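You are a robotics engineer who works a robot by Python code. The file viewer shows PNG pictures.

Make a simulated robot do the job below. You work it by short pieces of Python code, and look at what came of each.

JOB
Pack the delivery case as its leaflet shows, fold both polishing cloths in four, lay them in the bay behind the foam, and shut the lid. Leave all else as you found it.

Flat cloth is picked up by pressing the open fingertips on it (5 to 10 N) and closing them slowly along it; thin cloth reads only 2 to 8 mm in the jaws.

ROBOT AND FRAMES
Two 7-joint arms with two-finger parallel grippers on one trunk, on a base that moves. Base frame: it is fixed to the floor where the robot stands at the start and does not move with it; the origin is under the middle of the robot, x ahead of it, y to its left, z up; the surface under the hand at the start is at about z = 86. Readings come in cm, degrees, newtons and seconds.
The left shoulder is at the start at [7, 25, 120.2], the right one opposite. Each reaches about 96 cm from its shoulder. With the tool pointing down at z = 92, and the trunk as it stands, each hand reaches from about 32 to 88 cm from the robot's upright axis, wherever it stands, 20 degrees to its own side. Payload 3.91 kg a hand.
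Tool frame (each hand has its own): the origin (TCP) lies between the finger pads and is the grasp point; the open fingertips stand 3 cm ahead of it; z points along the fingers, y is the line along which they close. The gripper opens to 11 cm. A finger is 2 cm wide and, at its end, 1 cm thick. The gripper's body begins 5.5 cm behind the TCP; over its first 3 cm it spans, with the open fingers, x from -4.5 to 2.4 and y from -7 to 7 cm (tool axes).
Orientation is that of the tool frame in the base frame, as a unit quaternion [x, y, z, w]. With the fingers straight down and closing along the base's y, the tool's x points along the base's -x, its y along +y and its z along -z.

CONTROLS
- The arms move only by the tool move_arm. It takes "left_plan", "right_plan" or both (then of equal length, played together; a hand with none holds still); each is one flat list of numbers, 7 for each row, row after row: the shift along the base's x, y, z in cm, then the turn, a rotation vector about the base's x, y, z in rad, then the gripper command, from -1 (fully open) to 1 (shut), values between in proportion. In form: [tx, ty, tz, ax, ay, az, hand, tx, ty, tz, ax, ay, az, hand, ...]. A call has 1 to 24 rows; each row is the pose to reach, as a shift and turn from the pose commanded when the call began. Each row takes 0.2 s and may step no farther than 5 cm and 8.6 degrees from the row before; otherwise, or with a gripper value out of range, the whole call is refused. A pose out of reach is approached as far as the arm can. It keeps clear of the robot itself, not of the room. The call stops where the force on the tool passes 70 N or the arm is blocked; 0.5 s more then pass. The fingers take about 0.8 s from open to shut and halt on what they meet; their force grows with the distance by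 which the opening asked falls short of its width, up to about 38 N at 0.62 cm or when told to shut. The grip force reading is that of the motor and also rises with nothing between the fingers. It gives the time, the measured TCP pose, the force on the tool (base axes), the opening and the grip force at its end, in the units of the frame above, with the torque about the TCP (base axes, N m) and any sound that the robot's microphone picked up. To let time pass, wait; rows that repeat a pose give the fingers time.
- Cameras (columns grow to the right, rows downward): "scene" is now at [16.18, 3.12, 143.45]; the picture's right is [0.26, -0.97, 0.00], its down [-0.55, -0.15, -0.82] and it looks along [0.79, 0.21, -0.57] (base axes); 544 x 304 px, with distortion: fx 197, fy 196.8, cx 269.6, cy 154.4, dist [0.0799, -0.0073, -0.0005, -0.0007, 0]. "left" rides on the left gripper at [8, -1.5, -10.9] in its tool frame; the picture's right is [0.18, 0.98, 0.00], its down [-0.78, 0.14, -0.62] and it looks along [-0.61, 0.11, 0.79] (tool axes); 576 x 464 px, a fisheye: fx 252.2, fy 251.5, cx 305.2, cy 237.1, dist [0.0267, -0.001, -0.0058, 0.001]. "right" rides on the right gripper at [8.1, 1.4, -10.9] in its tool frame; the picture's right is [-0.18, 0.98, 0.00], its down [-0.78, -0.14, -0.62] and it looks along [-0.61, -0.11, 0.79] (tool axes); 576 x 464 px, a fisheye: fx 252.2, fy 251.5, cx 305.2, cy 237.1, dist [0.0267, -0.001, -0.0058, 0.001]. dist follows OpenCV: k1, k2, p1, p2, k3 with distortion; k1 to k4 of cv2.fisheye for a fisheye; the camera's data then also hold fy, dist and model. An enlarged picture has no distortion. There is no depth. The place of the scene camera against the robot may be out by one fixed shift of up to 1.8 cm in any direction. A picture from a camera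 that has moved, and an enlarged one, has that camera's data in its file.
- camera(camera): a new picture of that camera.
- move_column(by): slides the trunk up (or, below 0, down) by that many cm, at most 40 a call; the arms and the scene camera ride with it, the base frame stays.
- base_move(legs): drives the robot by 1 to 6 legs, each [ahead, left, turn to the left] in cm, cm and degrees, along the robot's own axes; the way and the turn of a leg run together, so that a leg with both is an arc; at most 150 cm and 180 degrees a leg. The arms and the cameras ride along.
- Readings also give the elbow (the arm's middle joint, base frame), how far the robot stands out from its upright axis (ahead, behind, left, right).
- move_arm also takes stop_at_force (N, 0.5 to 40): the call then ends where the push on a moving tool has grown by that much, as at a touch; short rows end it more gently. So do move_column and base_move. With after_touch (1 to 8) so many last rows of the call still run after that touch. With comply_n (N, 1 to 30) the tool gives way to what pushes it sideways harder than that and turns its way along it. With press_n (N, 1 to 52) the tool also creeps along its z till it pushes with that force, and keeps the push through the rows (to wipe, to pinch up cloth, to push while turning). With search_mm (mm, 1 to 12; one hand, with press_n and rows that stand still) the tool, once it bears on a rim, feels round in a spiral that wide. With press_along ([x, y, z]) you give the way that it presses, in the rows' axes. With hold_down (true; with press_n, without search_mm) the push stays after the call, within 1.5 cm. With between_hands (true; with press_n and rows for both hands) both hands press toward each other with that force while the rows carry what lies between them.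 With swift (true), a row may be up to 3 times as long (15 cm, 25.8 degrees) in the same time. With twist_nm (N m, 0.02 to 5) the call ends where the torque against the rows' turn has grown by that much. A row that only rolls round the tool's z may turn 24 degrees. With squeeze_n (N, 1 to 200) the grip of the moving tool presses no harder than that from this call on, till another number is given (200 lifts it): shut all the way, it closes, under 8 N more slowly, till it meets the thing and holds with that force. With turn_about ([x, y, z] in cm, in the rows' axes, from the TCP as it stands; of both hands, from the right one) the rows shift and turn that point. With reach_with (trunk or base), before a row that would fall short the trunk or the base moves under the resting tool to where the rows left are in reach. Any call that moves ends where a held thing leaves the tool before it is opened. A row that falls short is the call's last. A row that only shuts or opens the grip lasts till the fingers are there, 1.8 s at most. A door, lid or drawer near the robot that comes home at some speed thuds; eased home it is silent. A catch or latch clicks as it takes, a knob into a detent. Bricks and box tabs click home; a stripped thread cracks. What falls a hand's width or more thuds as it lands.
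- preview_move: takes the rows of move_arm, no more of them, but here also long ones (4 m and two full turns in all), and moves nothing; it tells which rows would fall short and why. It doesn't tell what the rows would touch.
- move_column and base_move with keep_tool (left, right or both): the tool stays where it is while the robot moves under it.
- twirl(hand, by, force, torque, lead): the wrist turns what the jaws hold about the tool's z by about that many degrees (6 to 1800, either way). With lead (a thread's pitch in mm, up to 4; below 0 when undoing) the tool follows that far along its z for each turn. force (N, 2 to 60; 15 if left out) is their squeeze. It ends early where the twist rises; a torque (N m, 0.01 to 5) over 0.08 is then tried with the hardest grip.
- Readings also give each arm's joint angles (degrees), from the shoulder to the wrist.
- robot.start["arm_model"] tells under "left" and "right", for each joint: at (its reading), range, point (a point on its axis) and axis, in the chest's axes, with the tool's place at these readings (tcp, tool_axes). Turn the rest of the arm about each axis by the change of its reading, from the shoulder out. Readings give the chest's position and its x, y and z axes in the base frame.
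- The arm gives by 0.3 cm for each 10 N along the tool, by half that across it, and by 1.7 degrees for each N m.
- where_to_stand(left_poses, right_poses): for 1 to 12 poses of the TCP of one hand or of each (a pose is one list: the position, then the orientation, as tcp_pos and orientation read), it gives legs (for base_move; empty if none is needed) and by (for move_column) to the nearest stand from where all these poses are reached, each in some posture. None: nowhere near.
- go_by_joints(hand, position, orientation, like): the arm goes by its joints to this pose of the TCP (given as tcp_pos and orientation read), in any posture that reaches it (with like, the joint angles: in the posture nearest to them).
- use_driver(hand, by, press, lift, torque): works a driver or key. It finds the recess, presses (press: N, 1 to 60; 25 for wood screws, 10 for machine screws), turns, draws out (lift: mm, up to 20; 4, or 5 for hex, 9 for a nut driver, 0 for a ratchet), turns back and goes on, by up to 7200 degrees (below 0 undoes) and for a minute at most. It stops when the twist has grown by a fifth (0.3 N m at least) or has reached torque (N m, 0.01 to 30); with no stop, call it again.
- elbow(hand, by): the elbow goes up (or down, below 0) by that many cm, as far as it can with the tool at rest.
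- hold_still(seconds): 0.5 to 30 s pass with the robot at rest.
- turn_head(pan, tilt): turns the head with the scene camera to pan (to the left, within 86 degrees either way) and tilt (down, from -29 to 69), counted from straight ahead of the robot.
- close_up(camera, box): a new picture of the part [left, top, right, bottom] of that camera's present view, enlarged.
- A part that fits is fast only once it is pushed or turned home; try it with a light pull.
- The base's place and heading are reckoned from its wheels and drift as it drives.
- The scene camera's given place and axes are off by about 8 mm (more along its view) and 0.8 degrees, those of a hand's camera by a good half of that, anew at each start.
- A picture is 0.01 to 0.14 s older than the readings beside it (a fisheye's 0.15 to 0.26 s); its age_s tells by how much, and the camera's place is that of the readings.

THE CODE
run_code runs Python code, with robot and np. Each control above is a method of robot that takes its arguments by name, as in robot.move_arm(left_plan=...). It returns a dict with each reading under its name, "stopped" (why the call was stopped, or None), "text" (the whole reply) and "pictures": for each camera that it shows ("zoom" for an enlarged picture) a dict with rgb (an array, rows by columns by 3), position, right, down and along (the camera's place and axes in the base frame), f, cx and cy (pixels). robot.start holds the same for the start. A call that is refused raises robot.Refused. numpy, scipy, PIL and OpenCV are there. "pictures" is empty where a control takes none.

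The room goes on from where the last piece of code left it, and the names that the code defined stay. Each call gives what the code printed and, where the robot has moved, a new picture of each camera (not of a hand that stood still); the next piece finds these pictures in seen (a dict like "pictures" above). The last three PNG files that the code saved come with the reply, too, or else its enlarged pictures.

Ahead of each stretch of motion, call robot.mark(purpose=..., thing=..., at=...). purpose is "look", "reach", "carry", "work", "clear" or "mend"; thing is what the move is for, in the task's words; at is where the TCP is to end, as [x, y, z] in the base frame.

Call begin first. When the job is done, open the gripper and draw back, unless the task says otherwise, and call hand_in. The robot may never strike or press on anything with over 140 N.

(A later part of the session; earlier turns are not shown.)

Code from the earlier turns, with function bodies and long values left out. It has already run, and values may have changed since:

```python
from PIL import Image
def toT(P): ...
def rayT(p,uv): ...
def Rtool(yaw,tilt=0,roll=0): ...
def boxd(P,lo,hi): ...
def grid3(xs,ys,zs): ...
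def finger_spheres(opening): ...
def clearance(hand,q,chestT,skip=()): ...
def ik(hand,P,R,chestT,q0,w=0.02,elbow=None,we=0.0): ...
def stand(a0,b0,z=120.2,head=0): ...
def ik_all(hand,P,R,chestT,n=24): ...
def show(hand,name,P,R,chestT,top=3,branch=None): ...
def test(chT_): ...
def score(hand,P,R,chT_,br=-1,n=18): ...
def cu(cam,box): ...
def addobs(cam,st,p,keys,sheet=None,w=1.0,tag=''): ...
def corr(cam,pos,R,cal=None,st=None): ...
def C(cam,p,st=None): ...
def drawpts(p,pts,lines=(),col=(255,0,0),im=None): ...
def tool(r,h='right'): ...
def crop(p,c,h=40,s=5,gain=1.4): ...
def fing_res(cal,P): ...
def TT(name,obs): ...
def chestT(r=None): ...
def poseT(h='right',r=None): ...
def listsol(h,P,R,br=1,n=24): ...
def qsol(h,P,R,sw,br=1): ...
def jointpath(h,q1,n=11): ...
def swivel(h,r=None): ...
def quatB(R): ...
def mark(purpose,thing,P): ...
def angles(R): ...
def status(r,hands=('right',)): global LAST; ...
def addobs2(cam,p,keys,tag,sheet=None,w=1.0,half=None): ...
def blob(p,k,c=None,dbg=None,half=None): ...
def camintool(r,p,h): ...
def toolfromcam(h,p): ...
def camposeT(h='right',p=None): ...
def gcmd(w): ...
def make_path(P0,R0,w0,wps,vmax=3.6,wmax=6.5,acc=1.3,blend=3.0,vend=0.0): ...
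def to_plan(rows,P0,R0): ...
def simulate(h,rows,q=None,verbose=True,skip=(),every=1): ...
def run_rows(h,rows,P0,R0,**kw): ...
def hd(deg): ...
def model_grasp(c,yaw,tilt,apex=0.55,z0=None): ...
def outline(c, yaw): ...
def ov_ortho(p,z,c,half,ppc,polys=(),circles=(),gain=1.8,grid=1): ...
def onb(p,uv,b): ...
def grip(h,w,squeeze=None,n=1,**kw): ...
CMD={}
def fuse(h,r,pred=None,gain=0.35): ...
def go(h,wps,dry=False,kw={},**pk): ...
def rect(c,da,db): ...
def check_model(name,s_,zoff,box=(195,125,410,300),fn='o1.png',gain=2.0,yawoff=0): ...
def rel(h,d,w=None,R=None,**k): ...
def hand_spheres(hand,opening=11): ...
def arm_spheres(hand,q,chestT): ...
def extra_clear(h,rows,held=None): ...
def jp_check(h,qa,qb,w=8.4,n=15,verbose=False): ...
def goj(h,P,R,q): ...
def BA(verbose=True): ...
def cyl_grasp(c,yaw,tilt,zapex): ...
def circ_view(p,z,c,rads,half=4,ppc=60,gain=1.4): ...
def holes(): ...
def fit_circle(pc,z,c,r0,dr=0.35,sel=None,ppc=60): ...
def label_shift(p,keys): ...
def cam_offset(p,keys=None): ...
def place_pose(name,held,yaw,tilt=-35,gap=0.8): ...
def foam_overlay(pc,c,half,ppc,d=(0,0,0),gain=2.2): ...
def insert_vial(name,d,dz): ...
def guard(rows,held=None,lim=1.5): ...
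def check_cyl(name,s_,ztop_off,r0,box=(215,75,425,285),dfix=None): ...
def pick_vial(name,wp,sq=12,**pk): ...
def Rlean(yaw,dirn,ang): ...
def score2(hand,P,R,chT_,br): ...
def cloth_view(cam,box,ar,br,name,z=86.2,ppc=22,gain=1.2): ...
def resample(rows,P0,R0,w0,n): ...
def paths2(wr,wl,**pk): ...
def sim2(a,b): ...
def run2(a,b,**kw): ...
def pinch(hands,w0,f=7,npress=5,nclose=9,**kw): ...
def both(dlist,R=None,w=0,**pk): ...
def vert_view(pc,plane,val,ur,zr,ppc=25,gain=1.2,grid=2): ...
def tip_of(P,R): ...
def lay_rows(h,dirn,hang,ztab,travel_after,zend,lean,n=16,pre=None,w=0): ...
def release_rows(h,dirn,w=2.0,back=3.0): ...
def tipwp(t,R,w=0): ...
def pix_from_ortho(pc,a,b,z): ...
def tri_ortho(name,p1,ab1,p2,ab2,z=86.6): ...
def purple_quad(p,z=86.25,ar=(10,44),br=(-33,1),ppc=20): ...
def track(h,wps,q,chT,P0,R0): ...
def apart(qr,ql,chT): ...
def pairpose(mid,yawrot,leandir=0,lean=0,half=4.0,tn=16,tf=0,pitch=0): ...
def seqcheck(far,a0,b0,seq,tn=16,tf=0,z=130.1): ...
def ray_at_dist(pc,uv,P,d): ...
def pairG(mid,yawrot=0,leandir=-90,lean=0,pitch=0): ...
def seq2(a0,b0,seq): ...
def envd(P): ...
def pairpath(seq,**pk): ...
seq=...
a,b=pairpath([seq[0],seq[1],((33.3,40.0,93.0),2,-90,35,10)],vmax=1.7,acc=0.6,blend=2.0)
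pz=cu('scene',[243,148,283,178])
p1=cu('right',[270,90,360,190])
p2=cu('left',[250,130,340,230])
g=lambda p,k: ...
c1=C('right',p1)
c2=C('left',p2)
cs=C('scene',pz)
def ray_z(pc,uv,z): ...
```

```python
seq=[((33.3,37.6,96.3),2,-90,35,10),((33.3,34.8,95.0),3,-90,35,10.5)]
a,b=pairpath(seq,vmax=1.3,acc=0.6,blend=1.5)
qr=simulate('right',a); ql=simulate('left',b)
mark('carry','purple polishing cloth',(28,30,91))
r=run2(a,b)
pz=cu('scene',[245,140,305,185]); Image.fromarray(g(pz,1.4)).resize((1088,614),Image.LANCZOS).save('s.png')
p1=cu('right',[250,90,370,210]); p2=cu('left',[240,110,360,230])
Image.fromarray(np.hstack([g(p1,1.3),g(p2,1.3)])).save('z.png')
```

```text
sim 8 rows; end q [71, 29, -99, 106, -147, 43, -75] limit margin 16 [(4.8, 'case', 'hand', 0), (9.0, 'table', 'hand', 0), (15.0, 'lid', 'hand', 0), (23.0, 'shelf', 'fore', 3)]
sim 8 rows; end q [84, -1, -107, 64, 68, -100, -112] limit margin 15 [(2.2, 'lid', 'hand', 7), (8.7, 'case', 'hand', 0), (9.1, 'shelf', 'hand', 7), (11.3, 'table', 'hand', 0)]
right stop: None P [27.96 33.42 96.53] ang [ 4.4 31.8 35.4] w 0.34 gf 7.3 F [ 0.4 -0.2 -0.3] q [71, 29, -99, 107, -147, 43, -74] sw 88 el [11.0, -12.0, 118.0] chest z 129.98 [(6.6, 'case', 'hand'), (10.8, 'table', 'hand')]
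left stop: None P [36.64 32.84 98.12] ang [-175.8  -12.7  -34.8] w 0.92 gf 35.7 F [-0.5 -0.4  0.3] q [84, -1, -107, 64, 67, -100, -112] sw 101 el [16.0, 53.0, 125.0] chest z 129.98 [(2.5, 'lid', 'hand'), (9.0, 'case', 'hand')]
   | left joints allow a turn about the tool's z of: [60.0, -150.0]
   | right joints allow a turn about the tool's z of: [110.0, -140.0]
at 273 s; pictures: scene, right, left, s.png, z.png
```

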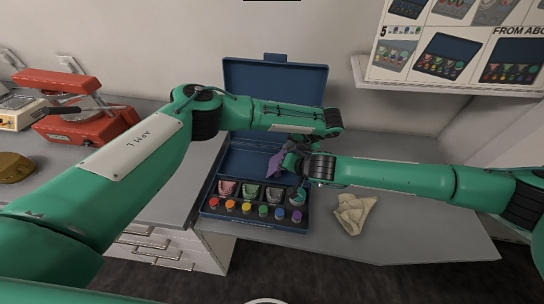

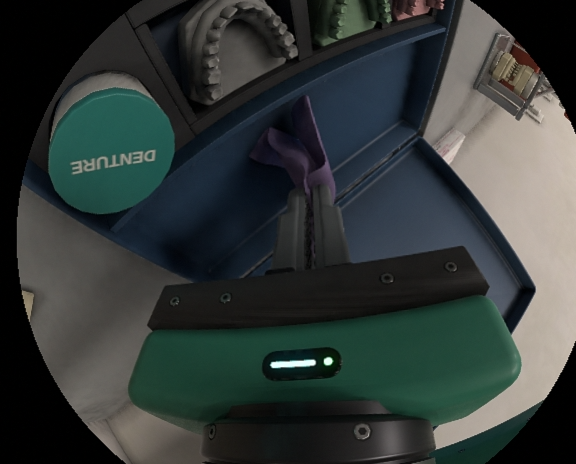

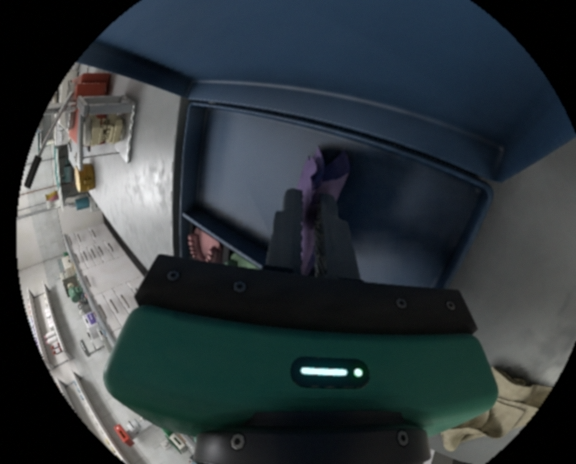

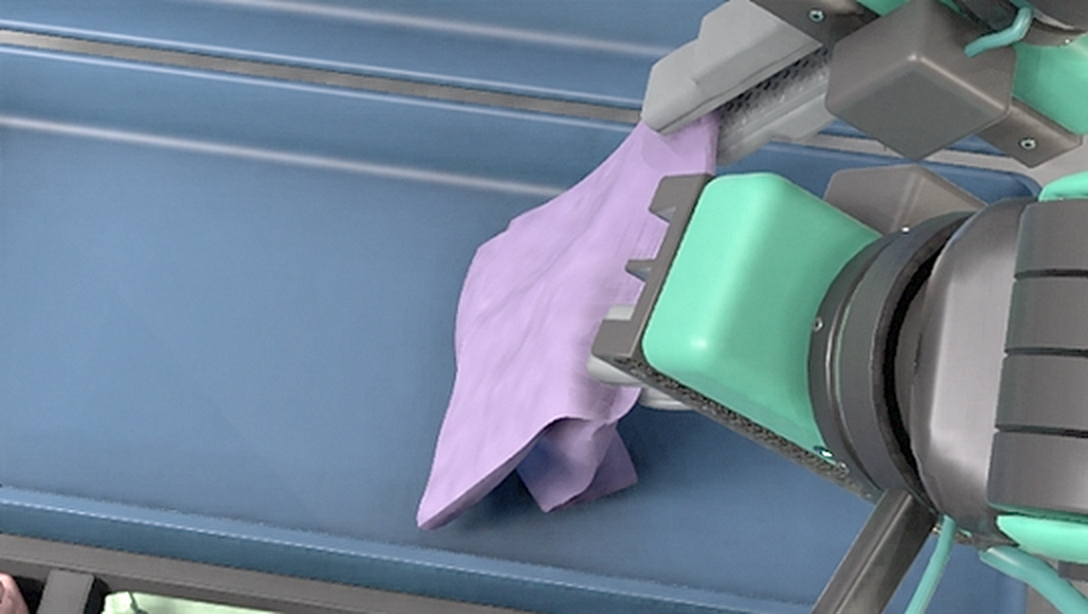

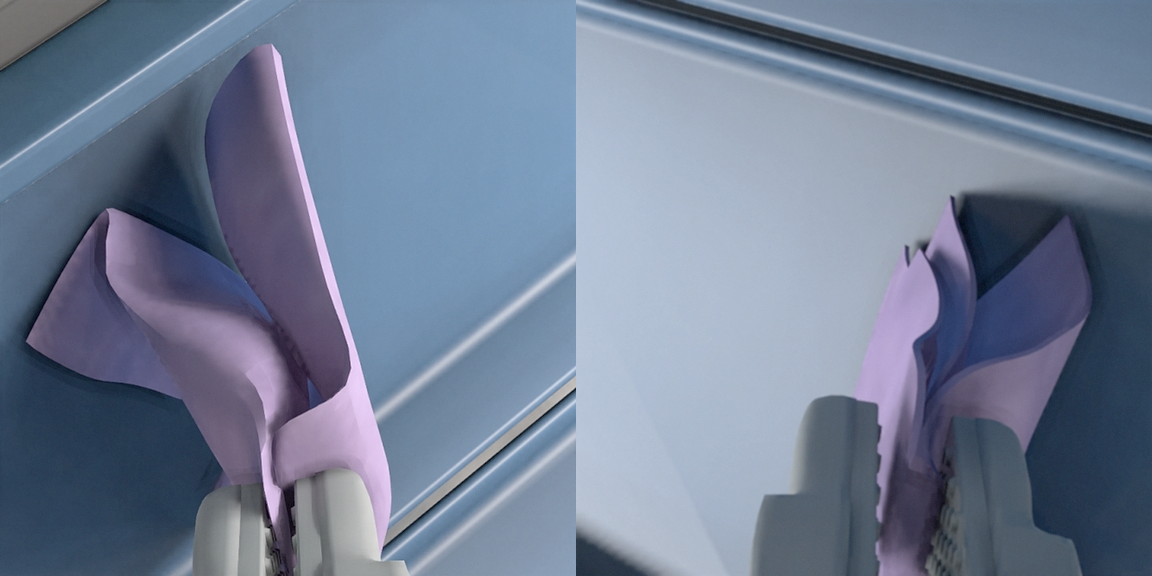

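```python
c1=C('right',p1); c2=C('left',p2); cs=C('scene',pz)
tn=tip_of(*CMD['right']); print(tn,tip_of(*CMD['left']))
A=TT('tuck tip',[(c1,(28,343)),(cs,(637/2,482/2))]); B=TT('fold',[(c1,(108,210)),(cs,(548/2,511/2))]); T_=TT('top crease corner',[(c1,(270,44)),(cs,(424/2,527/2))])
print(np.linalg.norm(A-B),np.linalg.norm(B-tn),np.linalg.norm(T_-tn))
for uv in ((906,245),(920,250),(953,197),(1068,215)): print(uv,np.round(ray_z(c2,(uv[0]-576,uv[1]),87.2),1))
```

```text
[29.401181   35.03506549 94.34711919] [37.18248628 34.5486008  95.70853845]
tuck tip [30.58 34.67 86.98] [0.02 0.02]
fold [29.05 37.09 87.02] [0.02 0.02]
top crease corner [27.12 40.36 88.12] [0.03 0.03]
2.858186833065767 7.617751792808372 8.503915490161589
(906, 245) [38.9 40.3 87.2]
(920, 250) [38.9 40.  87.2]
(953, 197) [40.2 39.5 87.2]
(1068, 215) [40.5 36.7 87.2]
at 273 s; pictures: none, as the robot has not moved
```

```python
seq=[((32.6,33.0,97.9),3,-90,34,7),((32.3,28.0,97.9),2,-90,33,5),((32.3,22.7,97.5),2,-90,32,5)]
a,b=pairpath(seq,vmax=1.5,acc=0.6,blend=1.5)
sim2(a,b); extra_clear('right',a,held=0.4); extra_clear('left',b,held=0.9)
for x,y in zip(a,b): print(np.round(tip_of(x[0],x[1]),1),np.round(tip_of(y[0],y[1]),1))
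```

```text
sim 12 rows; end q [81, 45, -105, 113, -126, 37, -91] limit margin 18 [(6.8, 'case', 'hand', 0), (11.0, 'table', 'hand', 0), (15.1, 'lid', 'hand', 0), (19.5, 'shelf', 'hand', 10)]
sim 12 rows; end q [82, -19, -103, 39, 72, -103, -120] limit margin 4 [(2.3, 'lid', 'hand', 0), (3.3, 'shelf', 'hand', 11), (9.1, 'case', 'hand', 0), (13.3, 'table', 'hand', 0)]
  hands apart (1.7, 9) elbows [  6. -21. 125.] [ 14.  41. 124.]
   every row is in reach
  fingers/things [(5.1, 'f:case', 0), (6.3, 'Vjar', 0), (7.9, 'f:table', 0), (9.4, 'V0', 0), (9.8, 'V1', 0)]
  fingers/things [(6.5, 'f:case', 0), (6.6, 'f:lid', 0), (9.3, 'f:table', 0), (12.2, 'Vjar', 0), (15.5, 'f:shelf', 11)]
[29.3 34.8 94.7] [37.1 34.3 96. ]
[29.1 34.2 95.6] [36.9 33.9 96.8]
[28.8 33.3 96.8] [36.6 33.1 97.9]
[28.6 32.1 97.4] [36.5 32.  98.3]
[28.5 30.7 97.5] [36.4 30.5 98.3]
[28.5 29.2 97.5] [36.3 29.  98.3]
[28.4 27.7 97.5] [36.2 27.6 98.2]
[28.4 26.2 97.4] [36.2 26.1 98.1]
[28.4 24.8 97.3] [36.2 24.6 98. ]
[28.4 23.7 97.2] [36.2 23.5 97.9]
[28.4 23.  97.2] [36.2 22.9 97.9]
[28.4 22.8 97.1] [36.2 22.6 97.9]
at 273 s; pictures: scene
```

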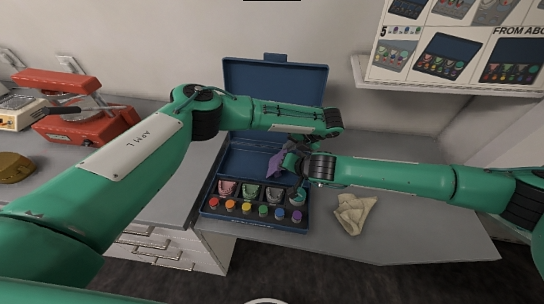

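```python
seq=[((32.6,33.0,97.9),3,-90,33,7),((32.3,28.0,97.9),2,-90,31,5),((32.3,22.9,97.5),2,-90,29,5)]
a,b=pairpath(seq,vmax=1.5,acc=0.6,blend=1.5)
qr=simulate('right',a); ql=simulate('left',b)
mark('mend','purple polishing cloth',a[-1][0])
r=run2(a,b)
pz=cu('scene',[275,135,345,190]); Image.fromarray(g(pz,1.4)).resize((1088,614),Image.LANCZOS).save('s.png')
p1=cu('right',[230,80,370,220]); p2=cu('left',[240,100,380,240])
Image.fromarray(np.hstack([g(p1,1.3),g(p2,1.3)])).save('z.png')
```

```text
sim 12 rows; end q [82, 43, -105, 113, -126, 41, -91] limit margin 18 [(6.8, 'case', 'hand', 0), (11.0, 'table', 'hand', 0), (15.1, 'lid', 'hand', 0), (19.6, 'shelf', 'hand', 10)]
sim 12 rows; end q [82, -16, -102, 43, 73, -101, -119] limit margin 7 [(2.3, 'lid', 'hand', 0), (3.4, 'shelf', 'hand', 11), (9.1, 'case', 'hand', 0), (13.3, 'table', 'hand', 0)]
right stop: None P [27.18 21.58 99.65] ang [ 3.2 25.5 29.2] w 0.34 gf 7.9 F [ 0.7 -0.2 -0.4] q [83, 44, -105, 114, -127, 41, -90] sw 98 el [7.0, -21.0, 125.0] chest z 129.9 [(14.1, 'case', 'hand'), (15.0, 'table', 'hand')]
left stop: None P [ 35.81  21.4  100.42] ang [-176.7   -6.3  -29.3] w 0.92 gf 36.8 F [-0.8  0.3  0.8] q [83, -16, -102, 44, 73, -102, -118] sw 96 el [14.0, 43.0, 125.0] chest z 129.9 [(3.4, 'shelf', 'hand'), (6.1, 'lid', 'hand')]
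   | left joints allow a turn about the tool's z of: [50.0, -150.0]
   | right joints allow a turn about the tool's z of: [90.0, -140.0]
at 277 s; pictures: scene, right, left, s.png, z.png
```

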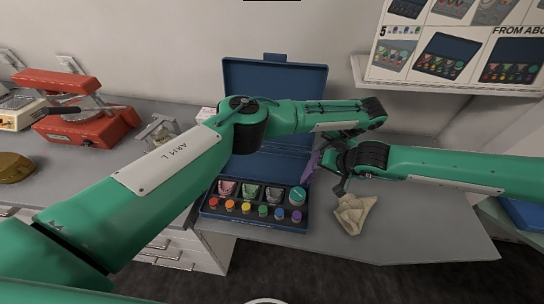

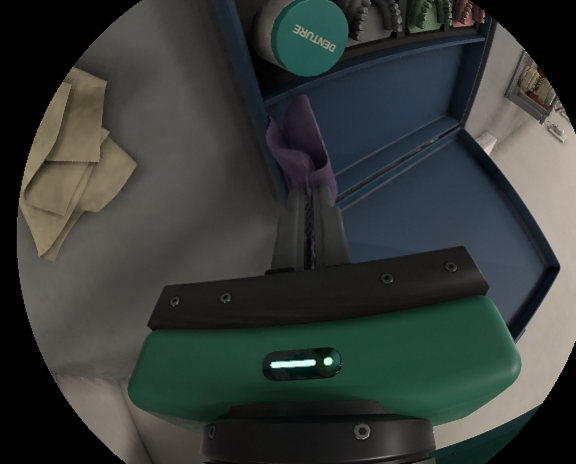

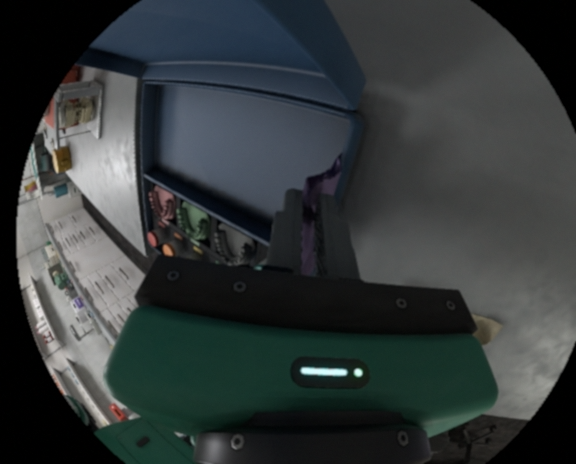

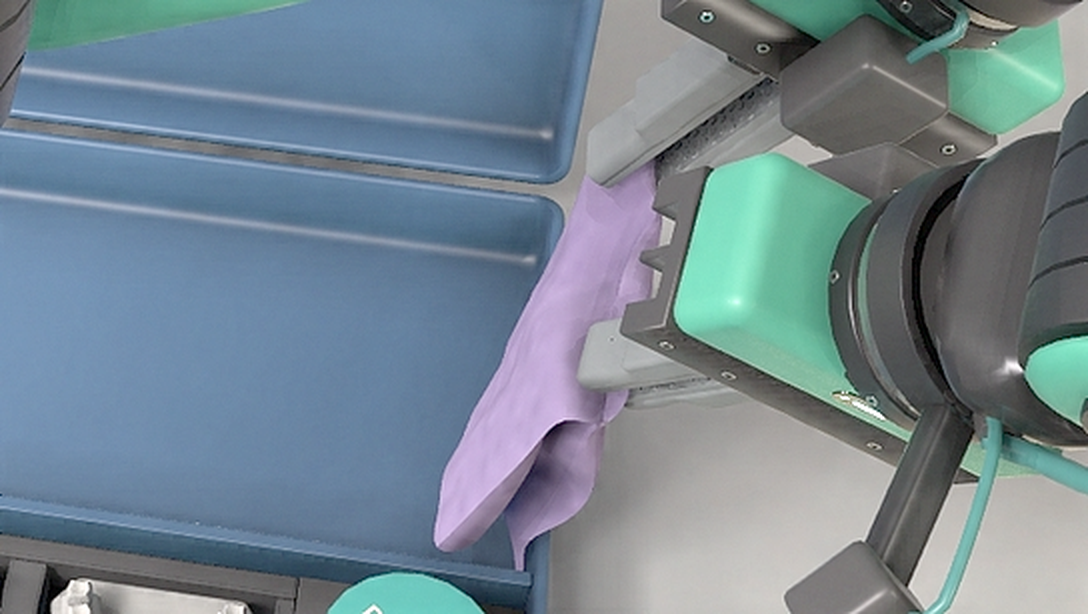

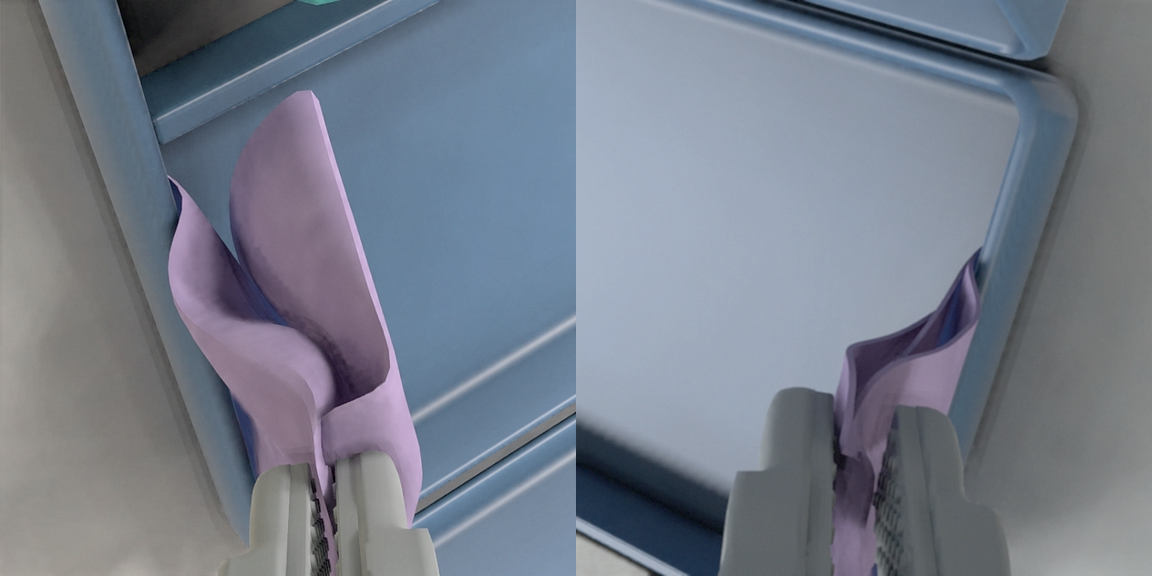

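```python
c1=C('right',p1); c2=C('left',p2); cs=C('scene',pz)
tn=tip_of(*CMD['right']); tf=tip_of(*CMD['left']); print(tn,tf)
A=TT('low corner',[(c1,(168,176)),(cs,(520/2,568/2))]); B=TT('bulge',[(c1,(170,285)),(cs,(585/2,505/2))]); T_=TT('top crease corner',[(c1,(306,91)),(cs,(441/2,549/2))])
for z in (87.2,88,89,90): print(z,np.round(ray_z(c2,(982-576,247),z),1),np.round(ray_z(c1,(168,176),z),1),np.round(ray_z(cs,(260,284),z),1))
pz2=cu('scene',[298,170,318,186]); p3=cu('right',[255,105,305,155]); p4=cu('left',[310,140,360,190])
Image.fromarray(g(pz2,1.5)).resize((1088,614),Image.LANCZOS).save('s.png'); Image.fromarray(np.hstack([g(p3,1.5),g(p4,1.5)])).save('z.png')
```

```text
[28.38507824 22.96315303 97.14818574] [36.2012968  22.87406536 97.8714207 ]
low corner [26.32 24.52 88.89] [0.23 0.23]
bulge [26.68 22.94 91.92] [0.08 0.08]
top crease corner [25.28 27.27 90.5 ] [0.01 0.01]
87.2 [38.  25.2 87.2] [27.7 25.1 87.2] [27.2 24.3 87.2]
88 [38.2 24.9 88. ] [27.2 24.9 88. ] [26.6 24.4 88. ]
89 [38.4 24.6 89. ] [26.5 24.5 89. ] [26.  24.5 89. ]
90 [38.6 24.3 90. ] [25.9 24.2 90. ] [25.3 24.7 90. ]
at 277 s; pictures: s.png, z.png
```

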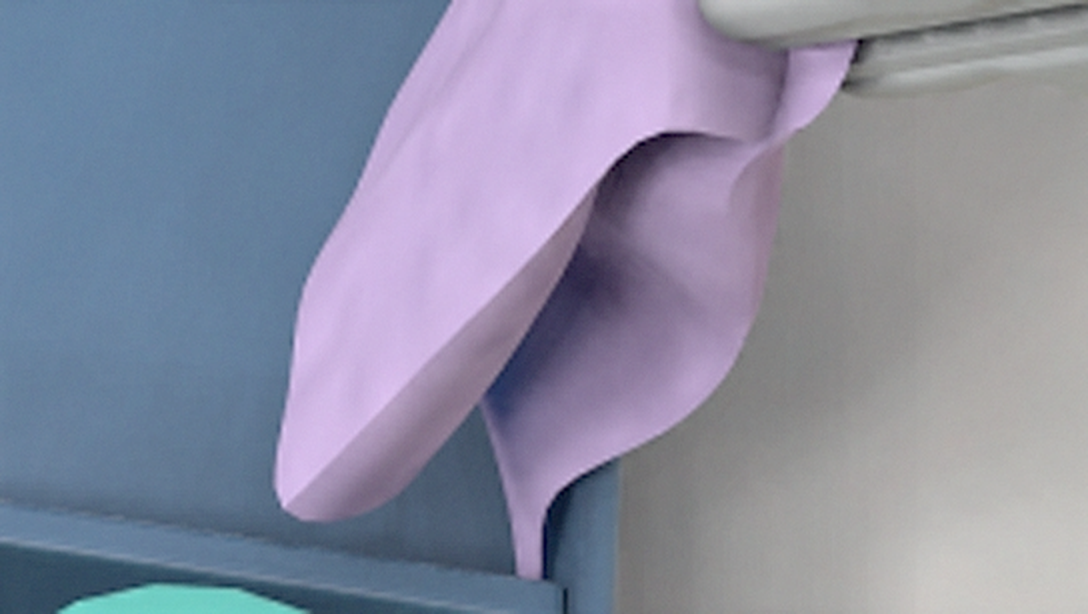

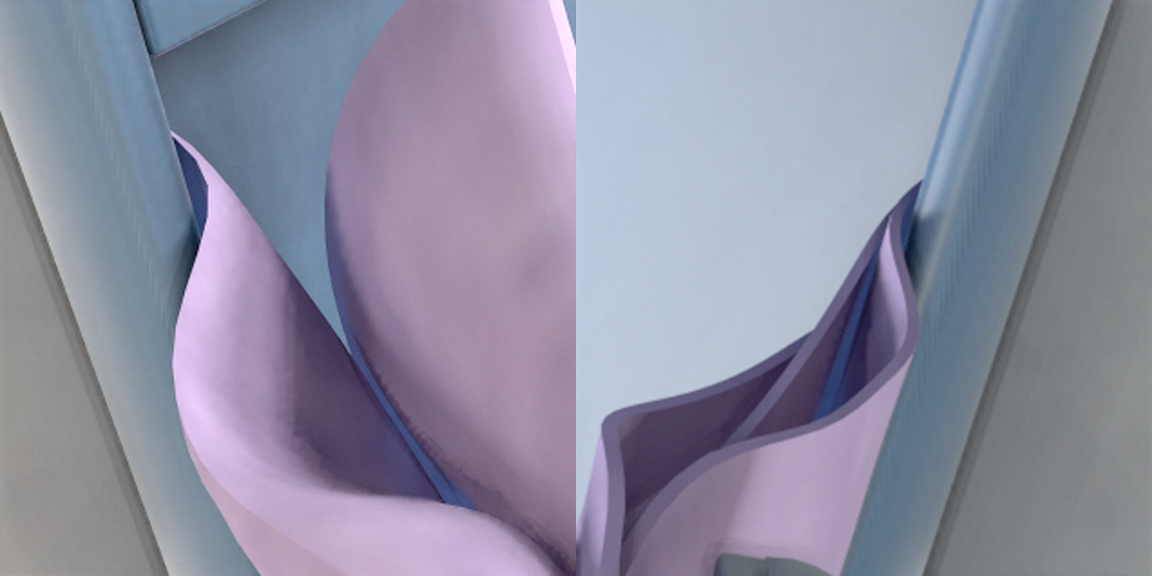

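```python
seqA=[((32.8,20.5,100.6),1,-90,14,6),((33.2,18.8,99.0),0,90,8,7),((33.3,19.0,96.0),0,90,24,7)]
a,b=pairpath(seqA,vmax=2.4,wmax=5.5,acc=0.8,blend=3)
sim2(a,b); extra_clear('right',a,held=0.4); extra_clear('left',b,held=0.9)
for x,y in zip(a,b): print(np.round(tip_of(x[0],x[1]),1),np.round(tip_of(y[0],y[1]),1))
sq=seqA+[((33.3,26,95.6),0,90,28,8),((33.2,34,92.0),-2,90,28,9),((33.2,40,91.2),-3,90,28,10)]
seq2(-30.0,30.4,sq)
print('---'); seq2(-30,43,[((33.2,52.6,91.2),-3,90,28,10),((33.1,53.5,89.5),-5,90,28,12)])
```

```text
sim 14 rows; end q [93, 19, -119, 104, -122, 85, -92] limit margin 28 [(9.7, 'case', 'hand', 13), (13.9, 'table', 'hand', 13), (15.8, 'lid', 'hand', 12), (17.7, 'shelf', 'hand', 6)]
sim 14 rows; end q [72, 9, -82, 70, 77, -65, -118] limit margin 8 [(0.9, 'shelf', 'hand', 3), (1.6, 'lid', 'hand', 11), (11.8, 'case', 'hand', 13), (15.8, 'table', 'hand', 13)]
  hands apart (2.2, 0) elbows [ 15.  -6. 131.] [ 15.  59. 118.]
   every row is in reach
  fingers/things [(6.6, 'f:case', 13), (8.7, 'Vjar', 0), (9.0, 'f:table', 13), (11.4, 'V0', 13), (13.4, 'V1', 13)]
  fingers/things [(6.7, 'f:lid', 13), (6.9, 'f:case', 13), (10.0, 'f:table', 13), (12.4, 'f:shelf', 4), (14.0, 'Vjar', 13)]
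[28.4 22.8 97.4] [36.2 22.7 98.1]
[28.5 22.3 97.9] [36.3 22.2 98.7]
[28.7 21.6 98.9] [36.5 21.5 99.6]
[28.8 20.9 99.6] [ 36.6  20.8 100.4]
[28.9 20.3 99.8] [ 36.8  20.3 100.7]
[29.  19.9 99.6] [ 36.9  19.9 100.4]
[29.1 19.5 99.2] [ 36.9  19.5 100.1]
[29.2 19.1 98.8] [37.  19.2 99.7]
[29.3 18.8 98.2] [37.1 19.  99.1]
[29.3 18.8 97.4] [37.1 19.  98.3]
[29.4 18.8 96.6] [37.2 19.1 97.5]
[29.4 18.8 96. ] [37.2 19.1 96.9]
[29.4 18.8 95.7] [37.2 19.2 96.6]
[29.4 18.8 95.6] [37.2 19.2 96.4]
((32.8, 20.5, 100.6), 1, -90, 14, 6)
    right [91, 40, -107, 115, -122, 57, -92] m 29 e 0.0 [(14.2, 'case', 'hand'), (15.2, 'table', 'hand'), (17.8, 'lid', 'hand')]   fingers/things [(10.3, 'f:case', 0), (11.8, 'Vjar', 0), (13.7, 'f:table', 0), (15.2, 'f:lid', 0), (17.6, 'V0', 0)]
    left [85, -9, -94, 54, 76, -94, -116] m 8 e 0.0 [(0.6, 'shelf', 'hand'), (5.1, 'lid', 'hand'), (16.0, 'case', 'hand')]   fingers/things [(7.9, 'f:lid', 0), (11.3, 'f:case', 0), (12.3, 'f:shelf', 0), (14.7, 'f:table', 0), (17.3, 'Vjar', 0)]
    apart (2.2, 'hand', 'hand')
((33.2, 18.8, 99.0), 0, 90, 8, 7)
    right [94, 29, -113, 111, -122, 74, -91] m 29 e 0.0 [(14.6, 'case', 'hand'), (17.0, 'lid', 'hand'), (17.7, 'shelf', 'hand')]   fingers/things [(9.1, 'f:case', 0), (11.3, 'Vjar', 0), (12.1, 'f:table', 0), (14.7, 'f:lid', 0), (16.1, 'V0', 0)]
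    left [79, 1, -87, 65, 76, -78, -115] m 15 e 0.0 [(0.9, 'shelf', 'hand'), (2.6, 'lid', 'hand'), (16.6, 'case', 'hand')]   fingers/things [(7.7, 'f:lid', 0), (10.0, 'f:case', 0), (13.1, 'f:shelf', 0), (13.3, 'f:table', 0), (17.1, 'Vjar', 0)]
    apart (2.2, 'hand', 'hand')
((33.3, 19.0, 96.0), 0, 90, 24, 7)
    right [93, 19, -119, 104, -122, 85, -92] m 28 e 0.0 [(9.7, 'case', 'hand'), (13.9, 'table', 'hand'), (15.8, 'lid', 'hand')]   fingers/things [(6.3, 'f:case', 0), (8.9, 'f:table', 0), (9.1, 'Vjar', 0), (11.4, 'V0', 0), (13.4, 'V1', 0)]
    left [72, 9, -82, 71, 77, -65, -118] m 25 e 0.0 [(1.6, 'lid', 'hand'), (5.9, 'shelf', 'hand'), (11.8, 'case', 'hand')]   fingers/things [(6.7, 'f:lid', 0), (6.9, 'f:case', 0), (10.0, 'f:table', 0), (14.0, 'Vjar', 0), (16.5, 'f:shelf', 0)]
    apart (2.2, 'hand', 'hand')
((33.3, 26, 95.6), 0, 90, 28, 8)
    right [91, 7, -118, 96, -119, 90, -91] m 25 e 0.0 [(8.6, 'case', 'hand'), (12.8, 'table', 'hand'), (15.8, 'lid', 'hand')]   fingers/things [(4.5, 'f:case', 0), (6.2, 'Vjar', 0), (8.4, 'f:table', 0), (10.1, 'V1', 0), (10.3, 'V0', 0)]
    left [69, 20, -80, 79, 79, -61, -122] m 33 e 0.0 [(2.0, 'lid', 'hand'), (11.5, 'shelf', 'hand'), (11.8, 'case', 'hand')]   fingers/things [(5.7, 'f:lid', 0), (5.8, 'f:case', 0), (9.5, 'f:table', 0), (13.6, 'Vjar', 0), (20.0, 'V1', 0)]
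    apart (2.2, 'hand', 'hand')
((33.2, 34, 92.0), -2, 90, 28, 9)
    right [85, -5, -118, 83, -120, 91, -90] m 18 e 0.0 [(4.7, 'case', 'hand'), (8.9, 'table', 'hand'), (15.0, 'lid', 'hand')]   fingers/things [(3.1, 'f:case', 0), (4.6, 'f:table', 0), (5.9, 'V2', 0), (6.0, 'Vjar', 0), (6.6, 'V3', 0)]
    left [65, 29, -79, 83, 80, -58, -130] m 42 e 0.0 [(3.4, 'lid', 'hand'), (8.7, 'case', 'hand'), (11.1, 'table', 'hand')]   fingers/things [(4.2, 'f:case', 0), (4.7, 'f:lid', 0), (6.0, 'f:table', 0), (13.5, 'Vjar', 0), (18.2, 'V3', 0)]
    apart (2.2, 'hand', 'hand')
((33.2, 40, 91.2), -3, 90, 28, 10)
    right [82, -13, -117, 72, -120, 91, -91] m 10 e 0.0 [(3.7, 'case', 'hand'), (7.9, 'table', 'hand'), (12.6, 'ltable', 'hand')]   fingers/things [(2.5, 'f:case', 0), (3.7, 'f:table', 0), (4.7, 'V3', 0), (5.2, 'V4', 0), (6.6, 'V2', 0)]
    left [64, 35, -78, 85, 82, -57, -136] m 36 e 0.0 [(3.4, 'lid', 'hand'), (8.1, 'case', 'hand'), (10.3, 'table', 'hand')]   fingers/things [(3.9, 'f:case', 0), (4.4, 'f:lid', 0), (5.3, 'f:table', 0), (16.1, 'Vjar', 0), (16.9, 'f:ltable', 0)]
    apart (1.9, 'hand', 'fore')
---
((33.2, 52.6, 91.2), -3, 90, 28, 10)
    right [82, -13, -117, 72, -121, 92, -91] m 10 e 0.0 [(3.4, 'ltable', 'hand'), (3.8, 'case', 'hand'), (7.9, 'table', 'hand')]   fingers/things [(2.5, 'f:case', 0), (3.7, 'f:table', 0), (4.9, 'V5', 0), (5.3, 'f:ltable', 0), (7.3, 'V4', 0)]
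    left [66, 35, -82, 85, 84, -55, -136] m 9 e 0.0 [(1.1, 'lid', 'hand'), (5.8, 'ltable', 'hand'), (6.3, 'case', 'hand')]   fingers/things [(3.9, 'f:case', 0), (4.4, 'f:lid', 0), (5.3, 'f:table', 0), (5.9, 'f:ltable', 0), (18.2, 'V5', 0)]
    apart (2.1, 'hand', 'fore')
((33.1, 53.5, 89.5), -5, 90, 28, 12)
    right [80, -16, -119, 69, -123, 91, -89] m 7 e 0.0 [(1.2, 'ltable', 'hand'), (2.1, 'case', 'hand'), (5.8, 'table', 'hand')]   fingers/things [(1.0, 'f:case', 0), (1.8, 'f:table', 0), (3.0, 'V5', 0), (3.5, 'f:ltable', 0), (6.2, 'V4', 0)]
    left [64, 37, -82, 86, 82, -52, -137] m 35 e 0.0 [(1.4, 'lid', 'hand'), (4.0, 'ltable', 'hand'), (4.9, 'case', 'hand')]   fingers/things [(2.8, 'f:case', 0), (3.8, 'f:table', 0), (4.2, 'f:lid', 0), (4.3, 'f:ltable', 0), (17.4, 'V5', 0)]
    apart (2.2, 'hand', 'fore')
at 277 s; pictures: scene
```

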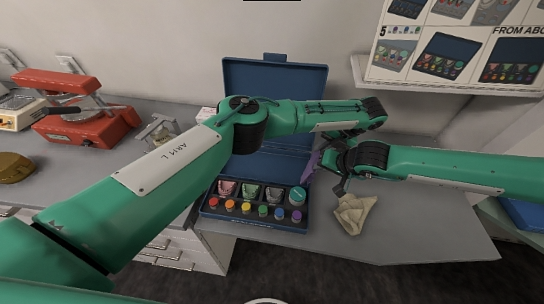

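```python
seqA=[((31.8,21.5,99.2),1,-90,12,7),((31.6,18.6,99.0),0,90,10,9),((33.0,19.0,96.0),0,90,24,9)]
a,b=pairpath(seqA,vmax=2.4,wmax=5.5,acc=0.8,blend=3)
sim2(a,b); extra_clear('right',a,held=0.4); extra_clear('left',b,held=0.9)
```

```text
sim 14 rows; end q [92, 19, -118, 106, -125, 86, -91] limit margin 29 [(9.4, 'case', 'hand', 13), (13.6, 'table', 'hand', 13), (16.3, 'lid', 'hand', 13), (19.4, 'shelf', 'hand', 6)]
sim 14 rows; end q [72, 9, -83, 73, 75, -64, -116] limit margin 8 [(2.5, 'lid', 'hand', 13), (2.5, 'shelf', 'hand', 3), (11.7, 'case', 'hand', 13), (15.7, 'table', 'hand', 13)]
  hands apart (2.2, 0) elbows [ 15.  -6. 130.] [ 15.  60. 118.]
   every row is in reach
  fingers/things [(6.5, 'f:case', 13), (8.5, 'Vjar', 0), (8.9, 'f:table', 13), (10.8, 'V0', 13), (13.0, 'V1', 13)]
  fingers/things [(6.9, 'f:lid', 13), (7.0, 'f:case', 13), (10.1, 'f:table', 13), (13.6, 'Vjar', 13), (14.1, 'f:shelf', 5)]
at 277 s; pictures: scene
```

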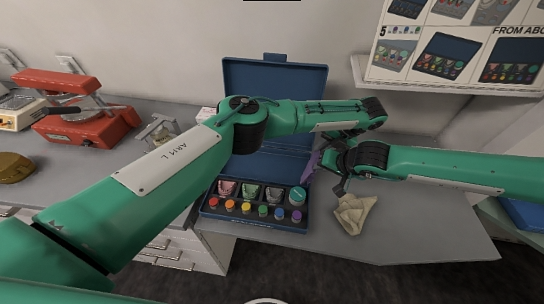

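```python
mark('mend','purple polishing cloth',a[-1][0])
r=run2(a,b)
pz=cu('scene',[285,135,365,200]); Image.fromarray(g(pz,1.3)).resize((1088,614),Image.LANCZOS).save('s.png')
p1=cu('right',[240,70,420,250]); p2=cu('left',[200,100,360,260])
Image.fromarray(np.hstack([g(p1,1.3),g(p2,1.3)])).save('z.png')
```

```text
right stop: None P [27.75 19.85 97.86] ang [  0.6  27.4 -23.6] w 0.33 gf 6.6 F [-0.2 -0.8 -0.2] q [92, 20, -118, 106, -125, 86, -91] sw 110 el [15.0, -6.0, 130.0] chest z 130.21 [(9.5, 'case', 'hand'), (13.7, 'table', 'hand')]
left stop: None P [36.4  20.46 99.35] ang [-179.5   -8.5   23.8] w 0.93 gf 36.6 F [-0.8  0.6  0.7] q [72, 9, -83, 74, 75, -63, -115] sw 77 el [15.0, 60.0, 118.0] chest z 130.21 [(2.9, 'lid', 'hand'), (11.5, 'shelf', 'hand')]
   | left joints allow a turn about the tool's z of: [50.0, -150.0]
   | right joints allow a turn about the tool's z of: [140.0, -90.0]
at 281 s; pictures: scene, right, left, s.png, z.png
```

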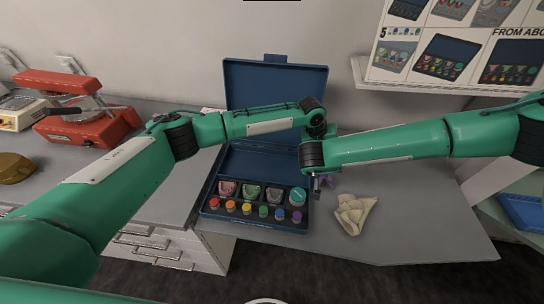

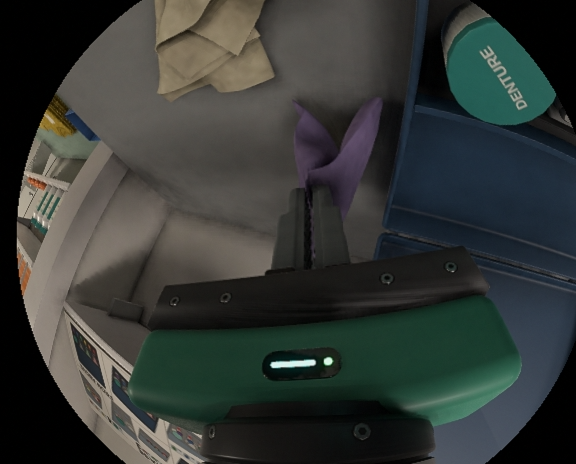

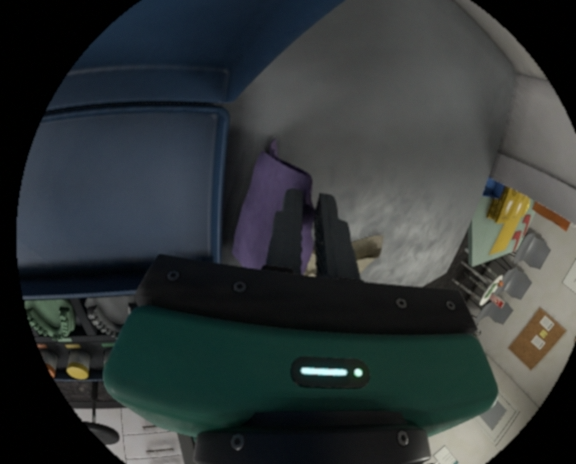

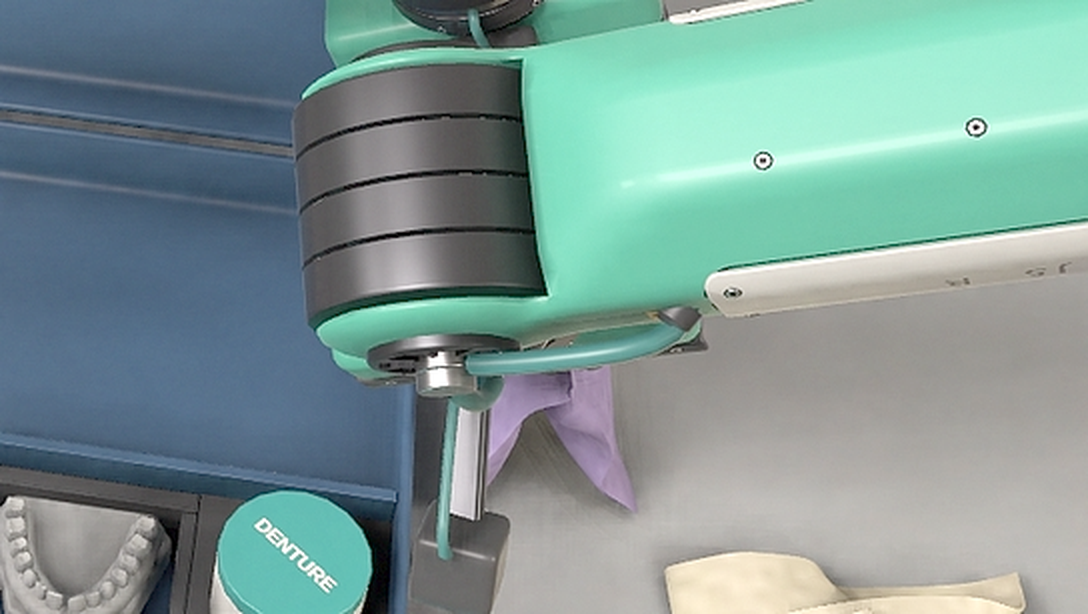

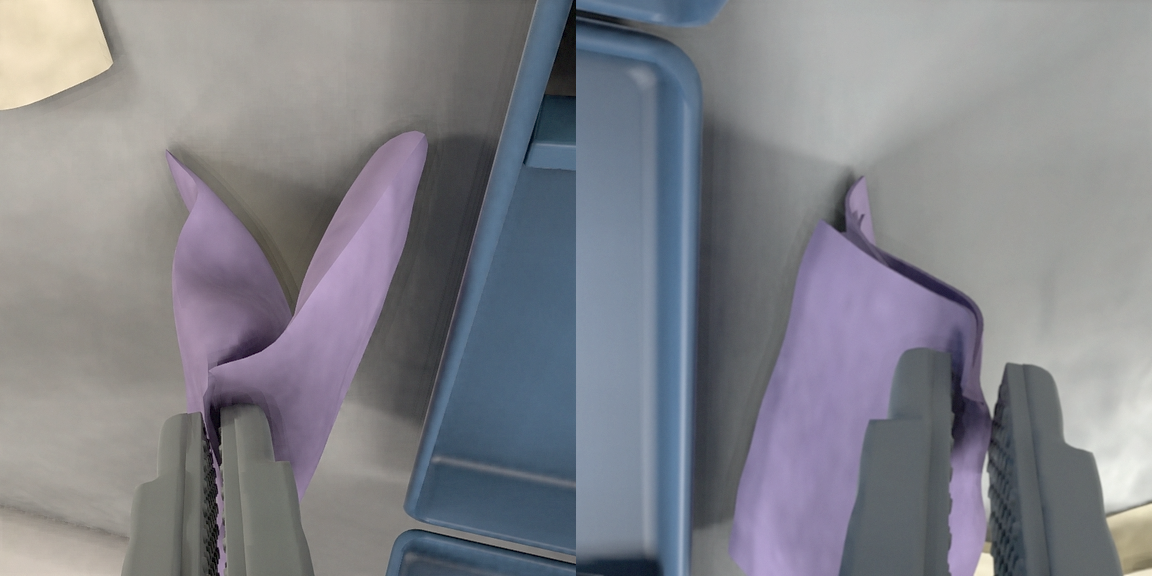

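```python
seqB=[((33.6,25.5,95.7),0,90,28,9),((33.6,30.5,94.2),-1,90,28,9),((33.4,35.5,91.8),-2,90,28,9.5),((33.2,39.5,91.2),-3,90,28,10)]
a,b=pairpath(seqB,vmax=1.5,acc=0.6,blend=2)
qr=simulate('right',a); ql=simulate('left',b); extra_clear('right',a,held=0.4); extra_clear('left',b,held=0.9)
assert qr[1]>-18
mark('carry','purple polishing cloth',(28,54,91))
r=run2(a,b)
pz=cu('scene',[255,135,325,190]); Image.fromarray(g(pz,1.3)).resize((1088,614),Image.LANCZOS).save('s.png')
p1=cu('right',[210,70,390,250]); p2=cu('left',[240,90,420,270])
Image.fromarray(np.hstack([g(p1,1.3),g(p2,1.3)])).save('z.png')
```

```text
sim 17 rows; end q [81, -12, -116, 73, -122, 92, -91] limit margin 11 [(3.7, 'case', 'hand', 16), (7.9, 'table', 'hand', 16), (13.1, 'ltable', 'hand', 16), (14.6, 'lid', 'hand', 16)]
sim 17 rows; end q [64, 34, -79, 84, 82, -56, -135] limit margin 33 [(2.6, 'lid', 'hand', 0), (8.1, 'case', 'hand', 15), (10.3, 'table', 'hand', 15), (11.6, 'shelf', 'hand', 0)]
  fingers/things [(2.5, 'f:case', 16), (3.8, 'f:table', 16), (4.6, 'V3', 16), (5.4, 'V4', 16), (5.7, 'V2', 12)]
  fingers/things [(3.9, 'f:case', 16), (4.4, 'f:lid', 12), (5.3, 'f:table', 15), (13.5, 'Vjar', 1), (16.9, 'f:shelf', 0)]
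right stop: None P [27.86 40.58 92.81] ang [ -2.4  30.1 -27.7] w 0.33 gf 6.1 F [ 1.1 -0.5  0.1] q [83, -11, -116, 75, -121, 92, -90] sw 107 el [15.0, 15.0, 124.0] chest z 129.93 [(4.1, 'case', 'hand'), (8.3, 'table', 'hand')]
left stop: None P [36.42 41.05 94.48] ang [177.4 -11.1  28.2] w 0.93 gf 36.8 F [-1.1  0.   0.2] q [65, 34, -80, 85, 82, -56, -134] sw 80 el [8.0, 77.0, 116.0] chest z 129.93 [(4.0, 'lid', 'hand'), (8.5, 'case', 'hand')]
   | left joints allow a turn about the tool's z of: [30.0, -150.0]
   | right joints allow a turn about the tool's z of: [140.0, -80.0]
at 286 s; pictures: scene, right, left, s.png, z.png
```

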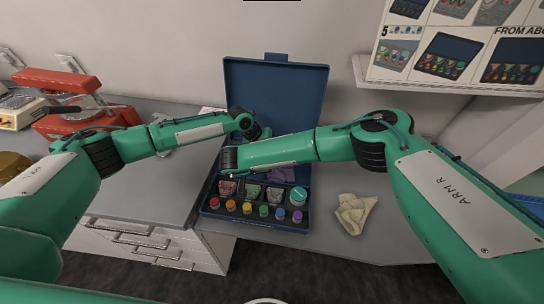

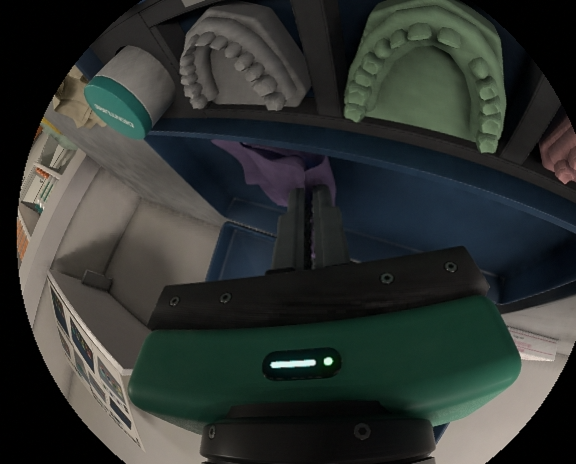

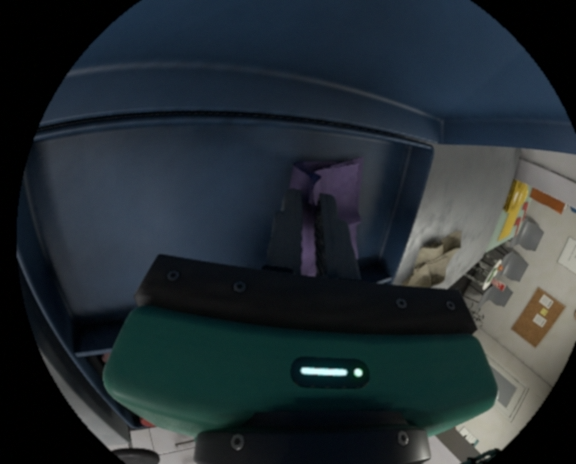

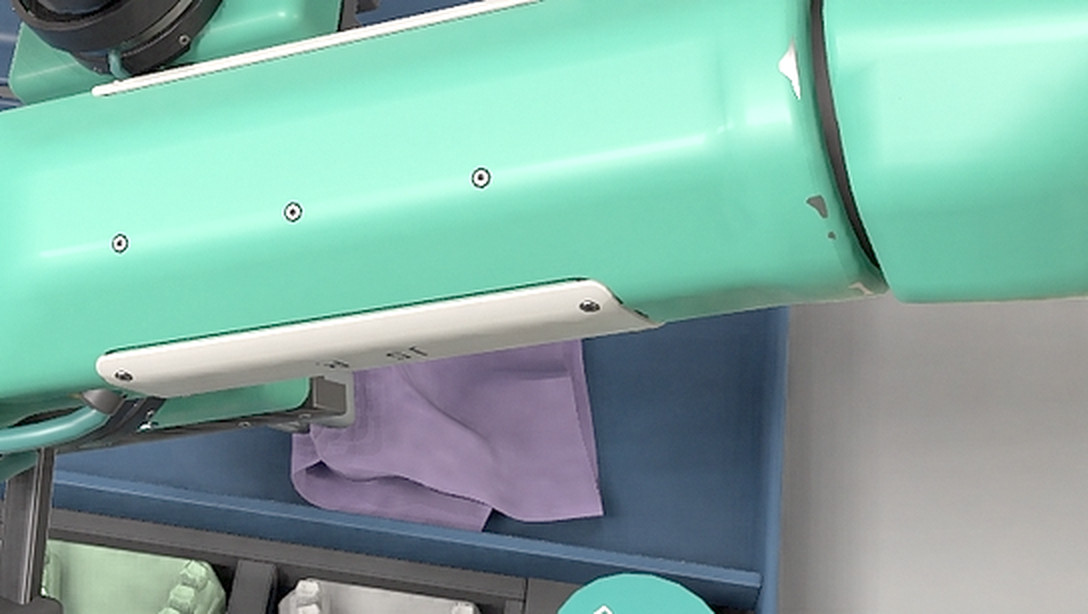

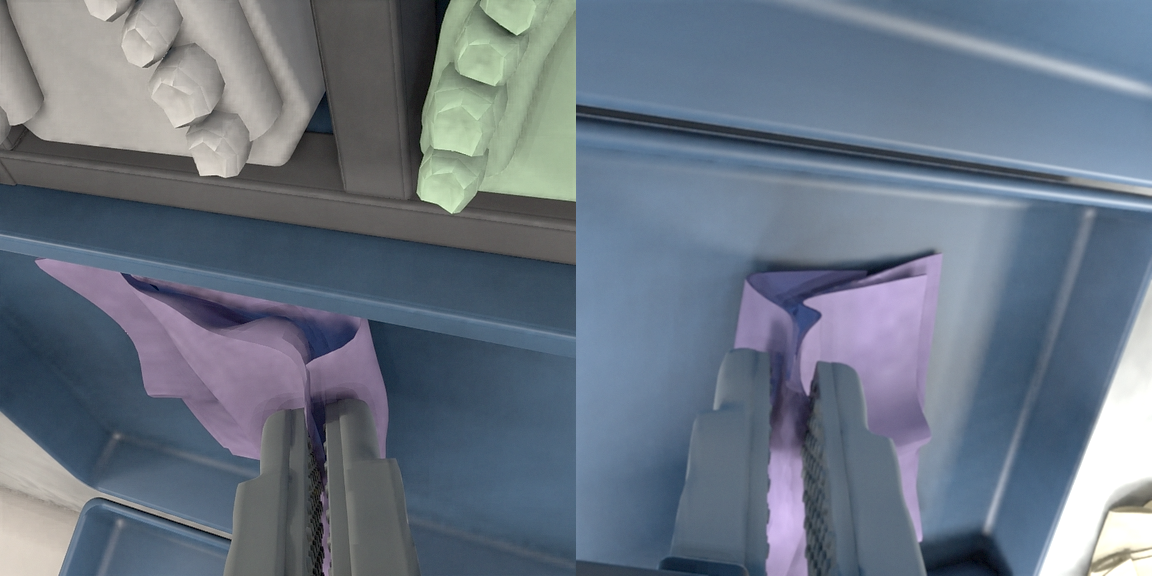

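```python
c1=C('right',p1); c2=C('left',p2); cs=C('scene',pz)
tn=tip_of(*CMD['right']); tf=tip_of(*CMD['left']); print(tn,tf)
for n,uv in (('top near',(603,516)),('bottom near',(484,530)),('belly',(291,470))): print(n,np.round(ray_z(cs,(uv[0]/2,uv[1]/2),87.3),1))
for n,uv in (('inner top far',(942,253)),('outer top far',(925,275)),('bottom far',(868,271)),('belly far',(748,273))): print(n,np.round(ray_z(c2,(uv[0]-576,uv[1]),87.3),1))
p4=cu('left',[280,140,370,230]); p3=cu('right',[205,115,345,225])
Image.fromarray(np.hstack([g(p3,1.6),g(p4,1.5)]) if p3['rgb'].shape[0]==p4['rgb'].shape[0] else g(p4,1.5)).save('z.png')
```

```text
[29.31406674 39.34005135 90.49188026] [37.08073194 39.63138751 91.90142262]
top near [28.4 29.4 87.3]
bottom near [27.1 33.4 87.3]
belly [28.4 40.3 87.3]
inner top far [39.8 31.3 87.3]
outer top far [39.1 31.8 87.3]
bottom far [39.2 34.2 87.3]
belly far [39.  38.4 87.3]
at 286 s; pictures: z.png
```

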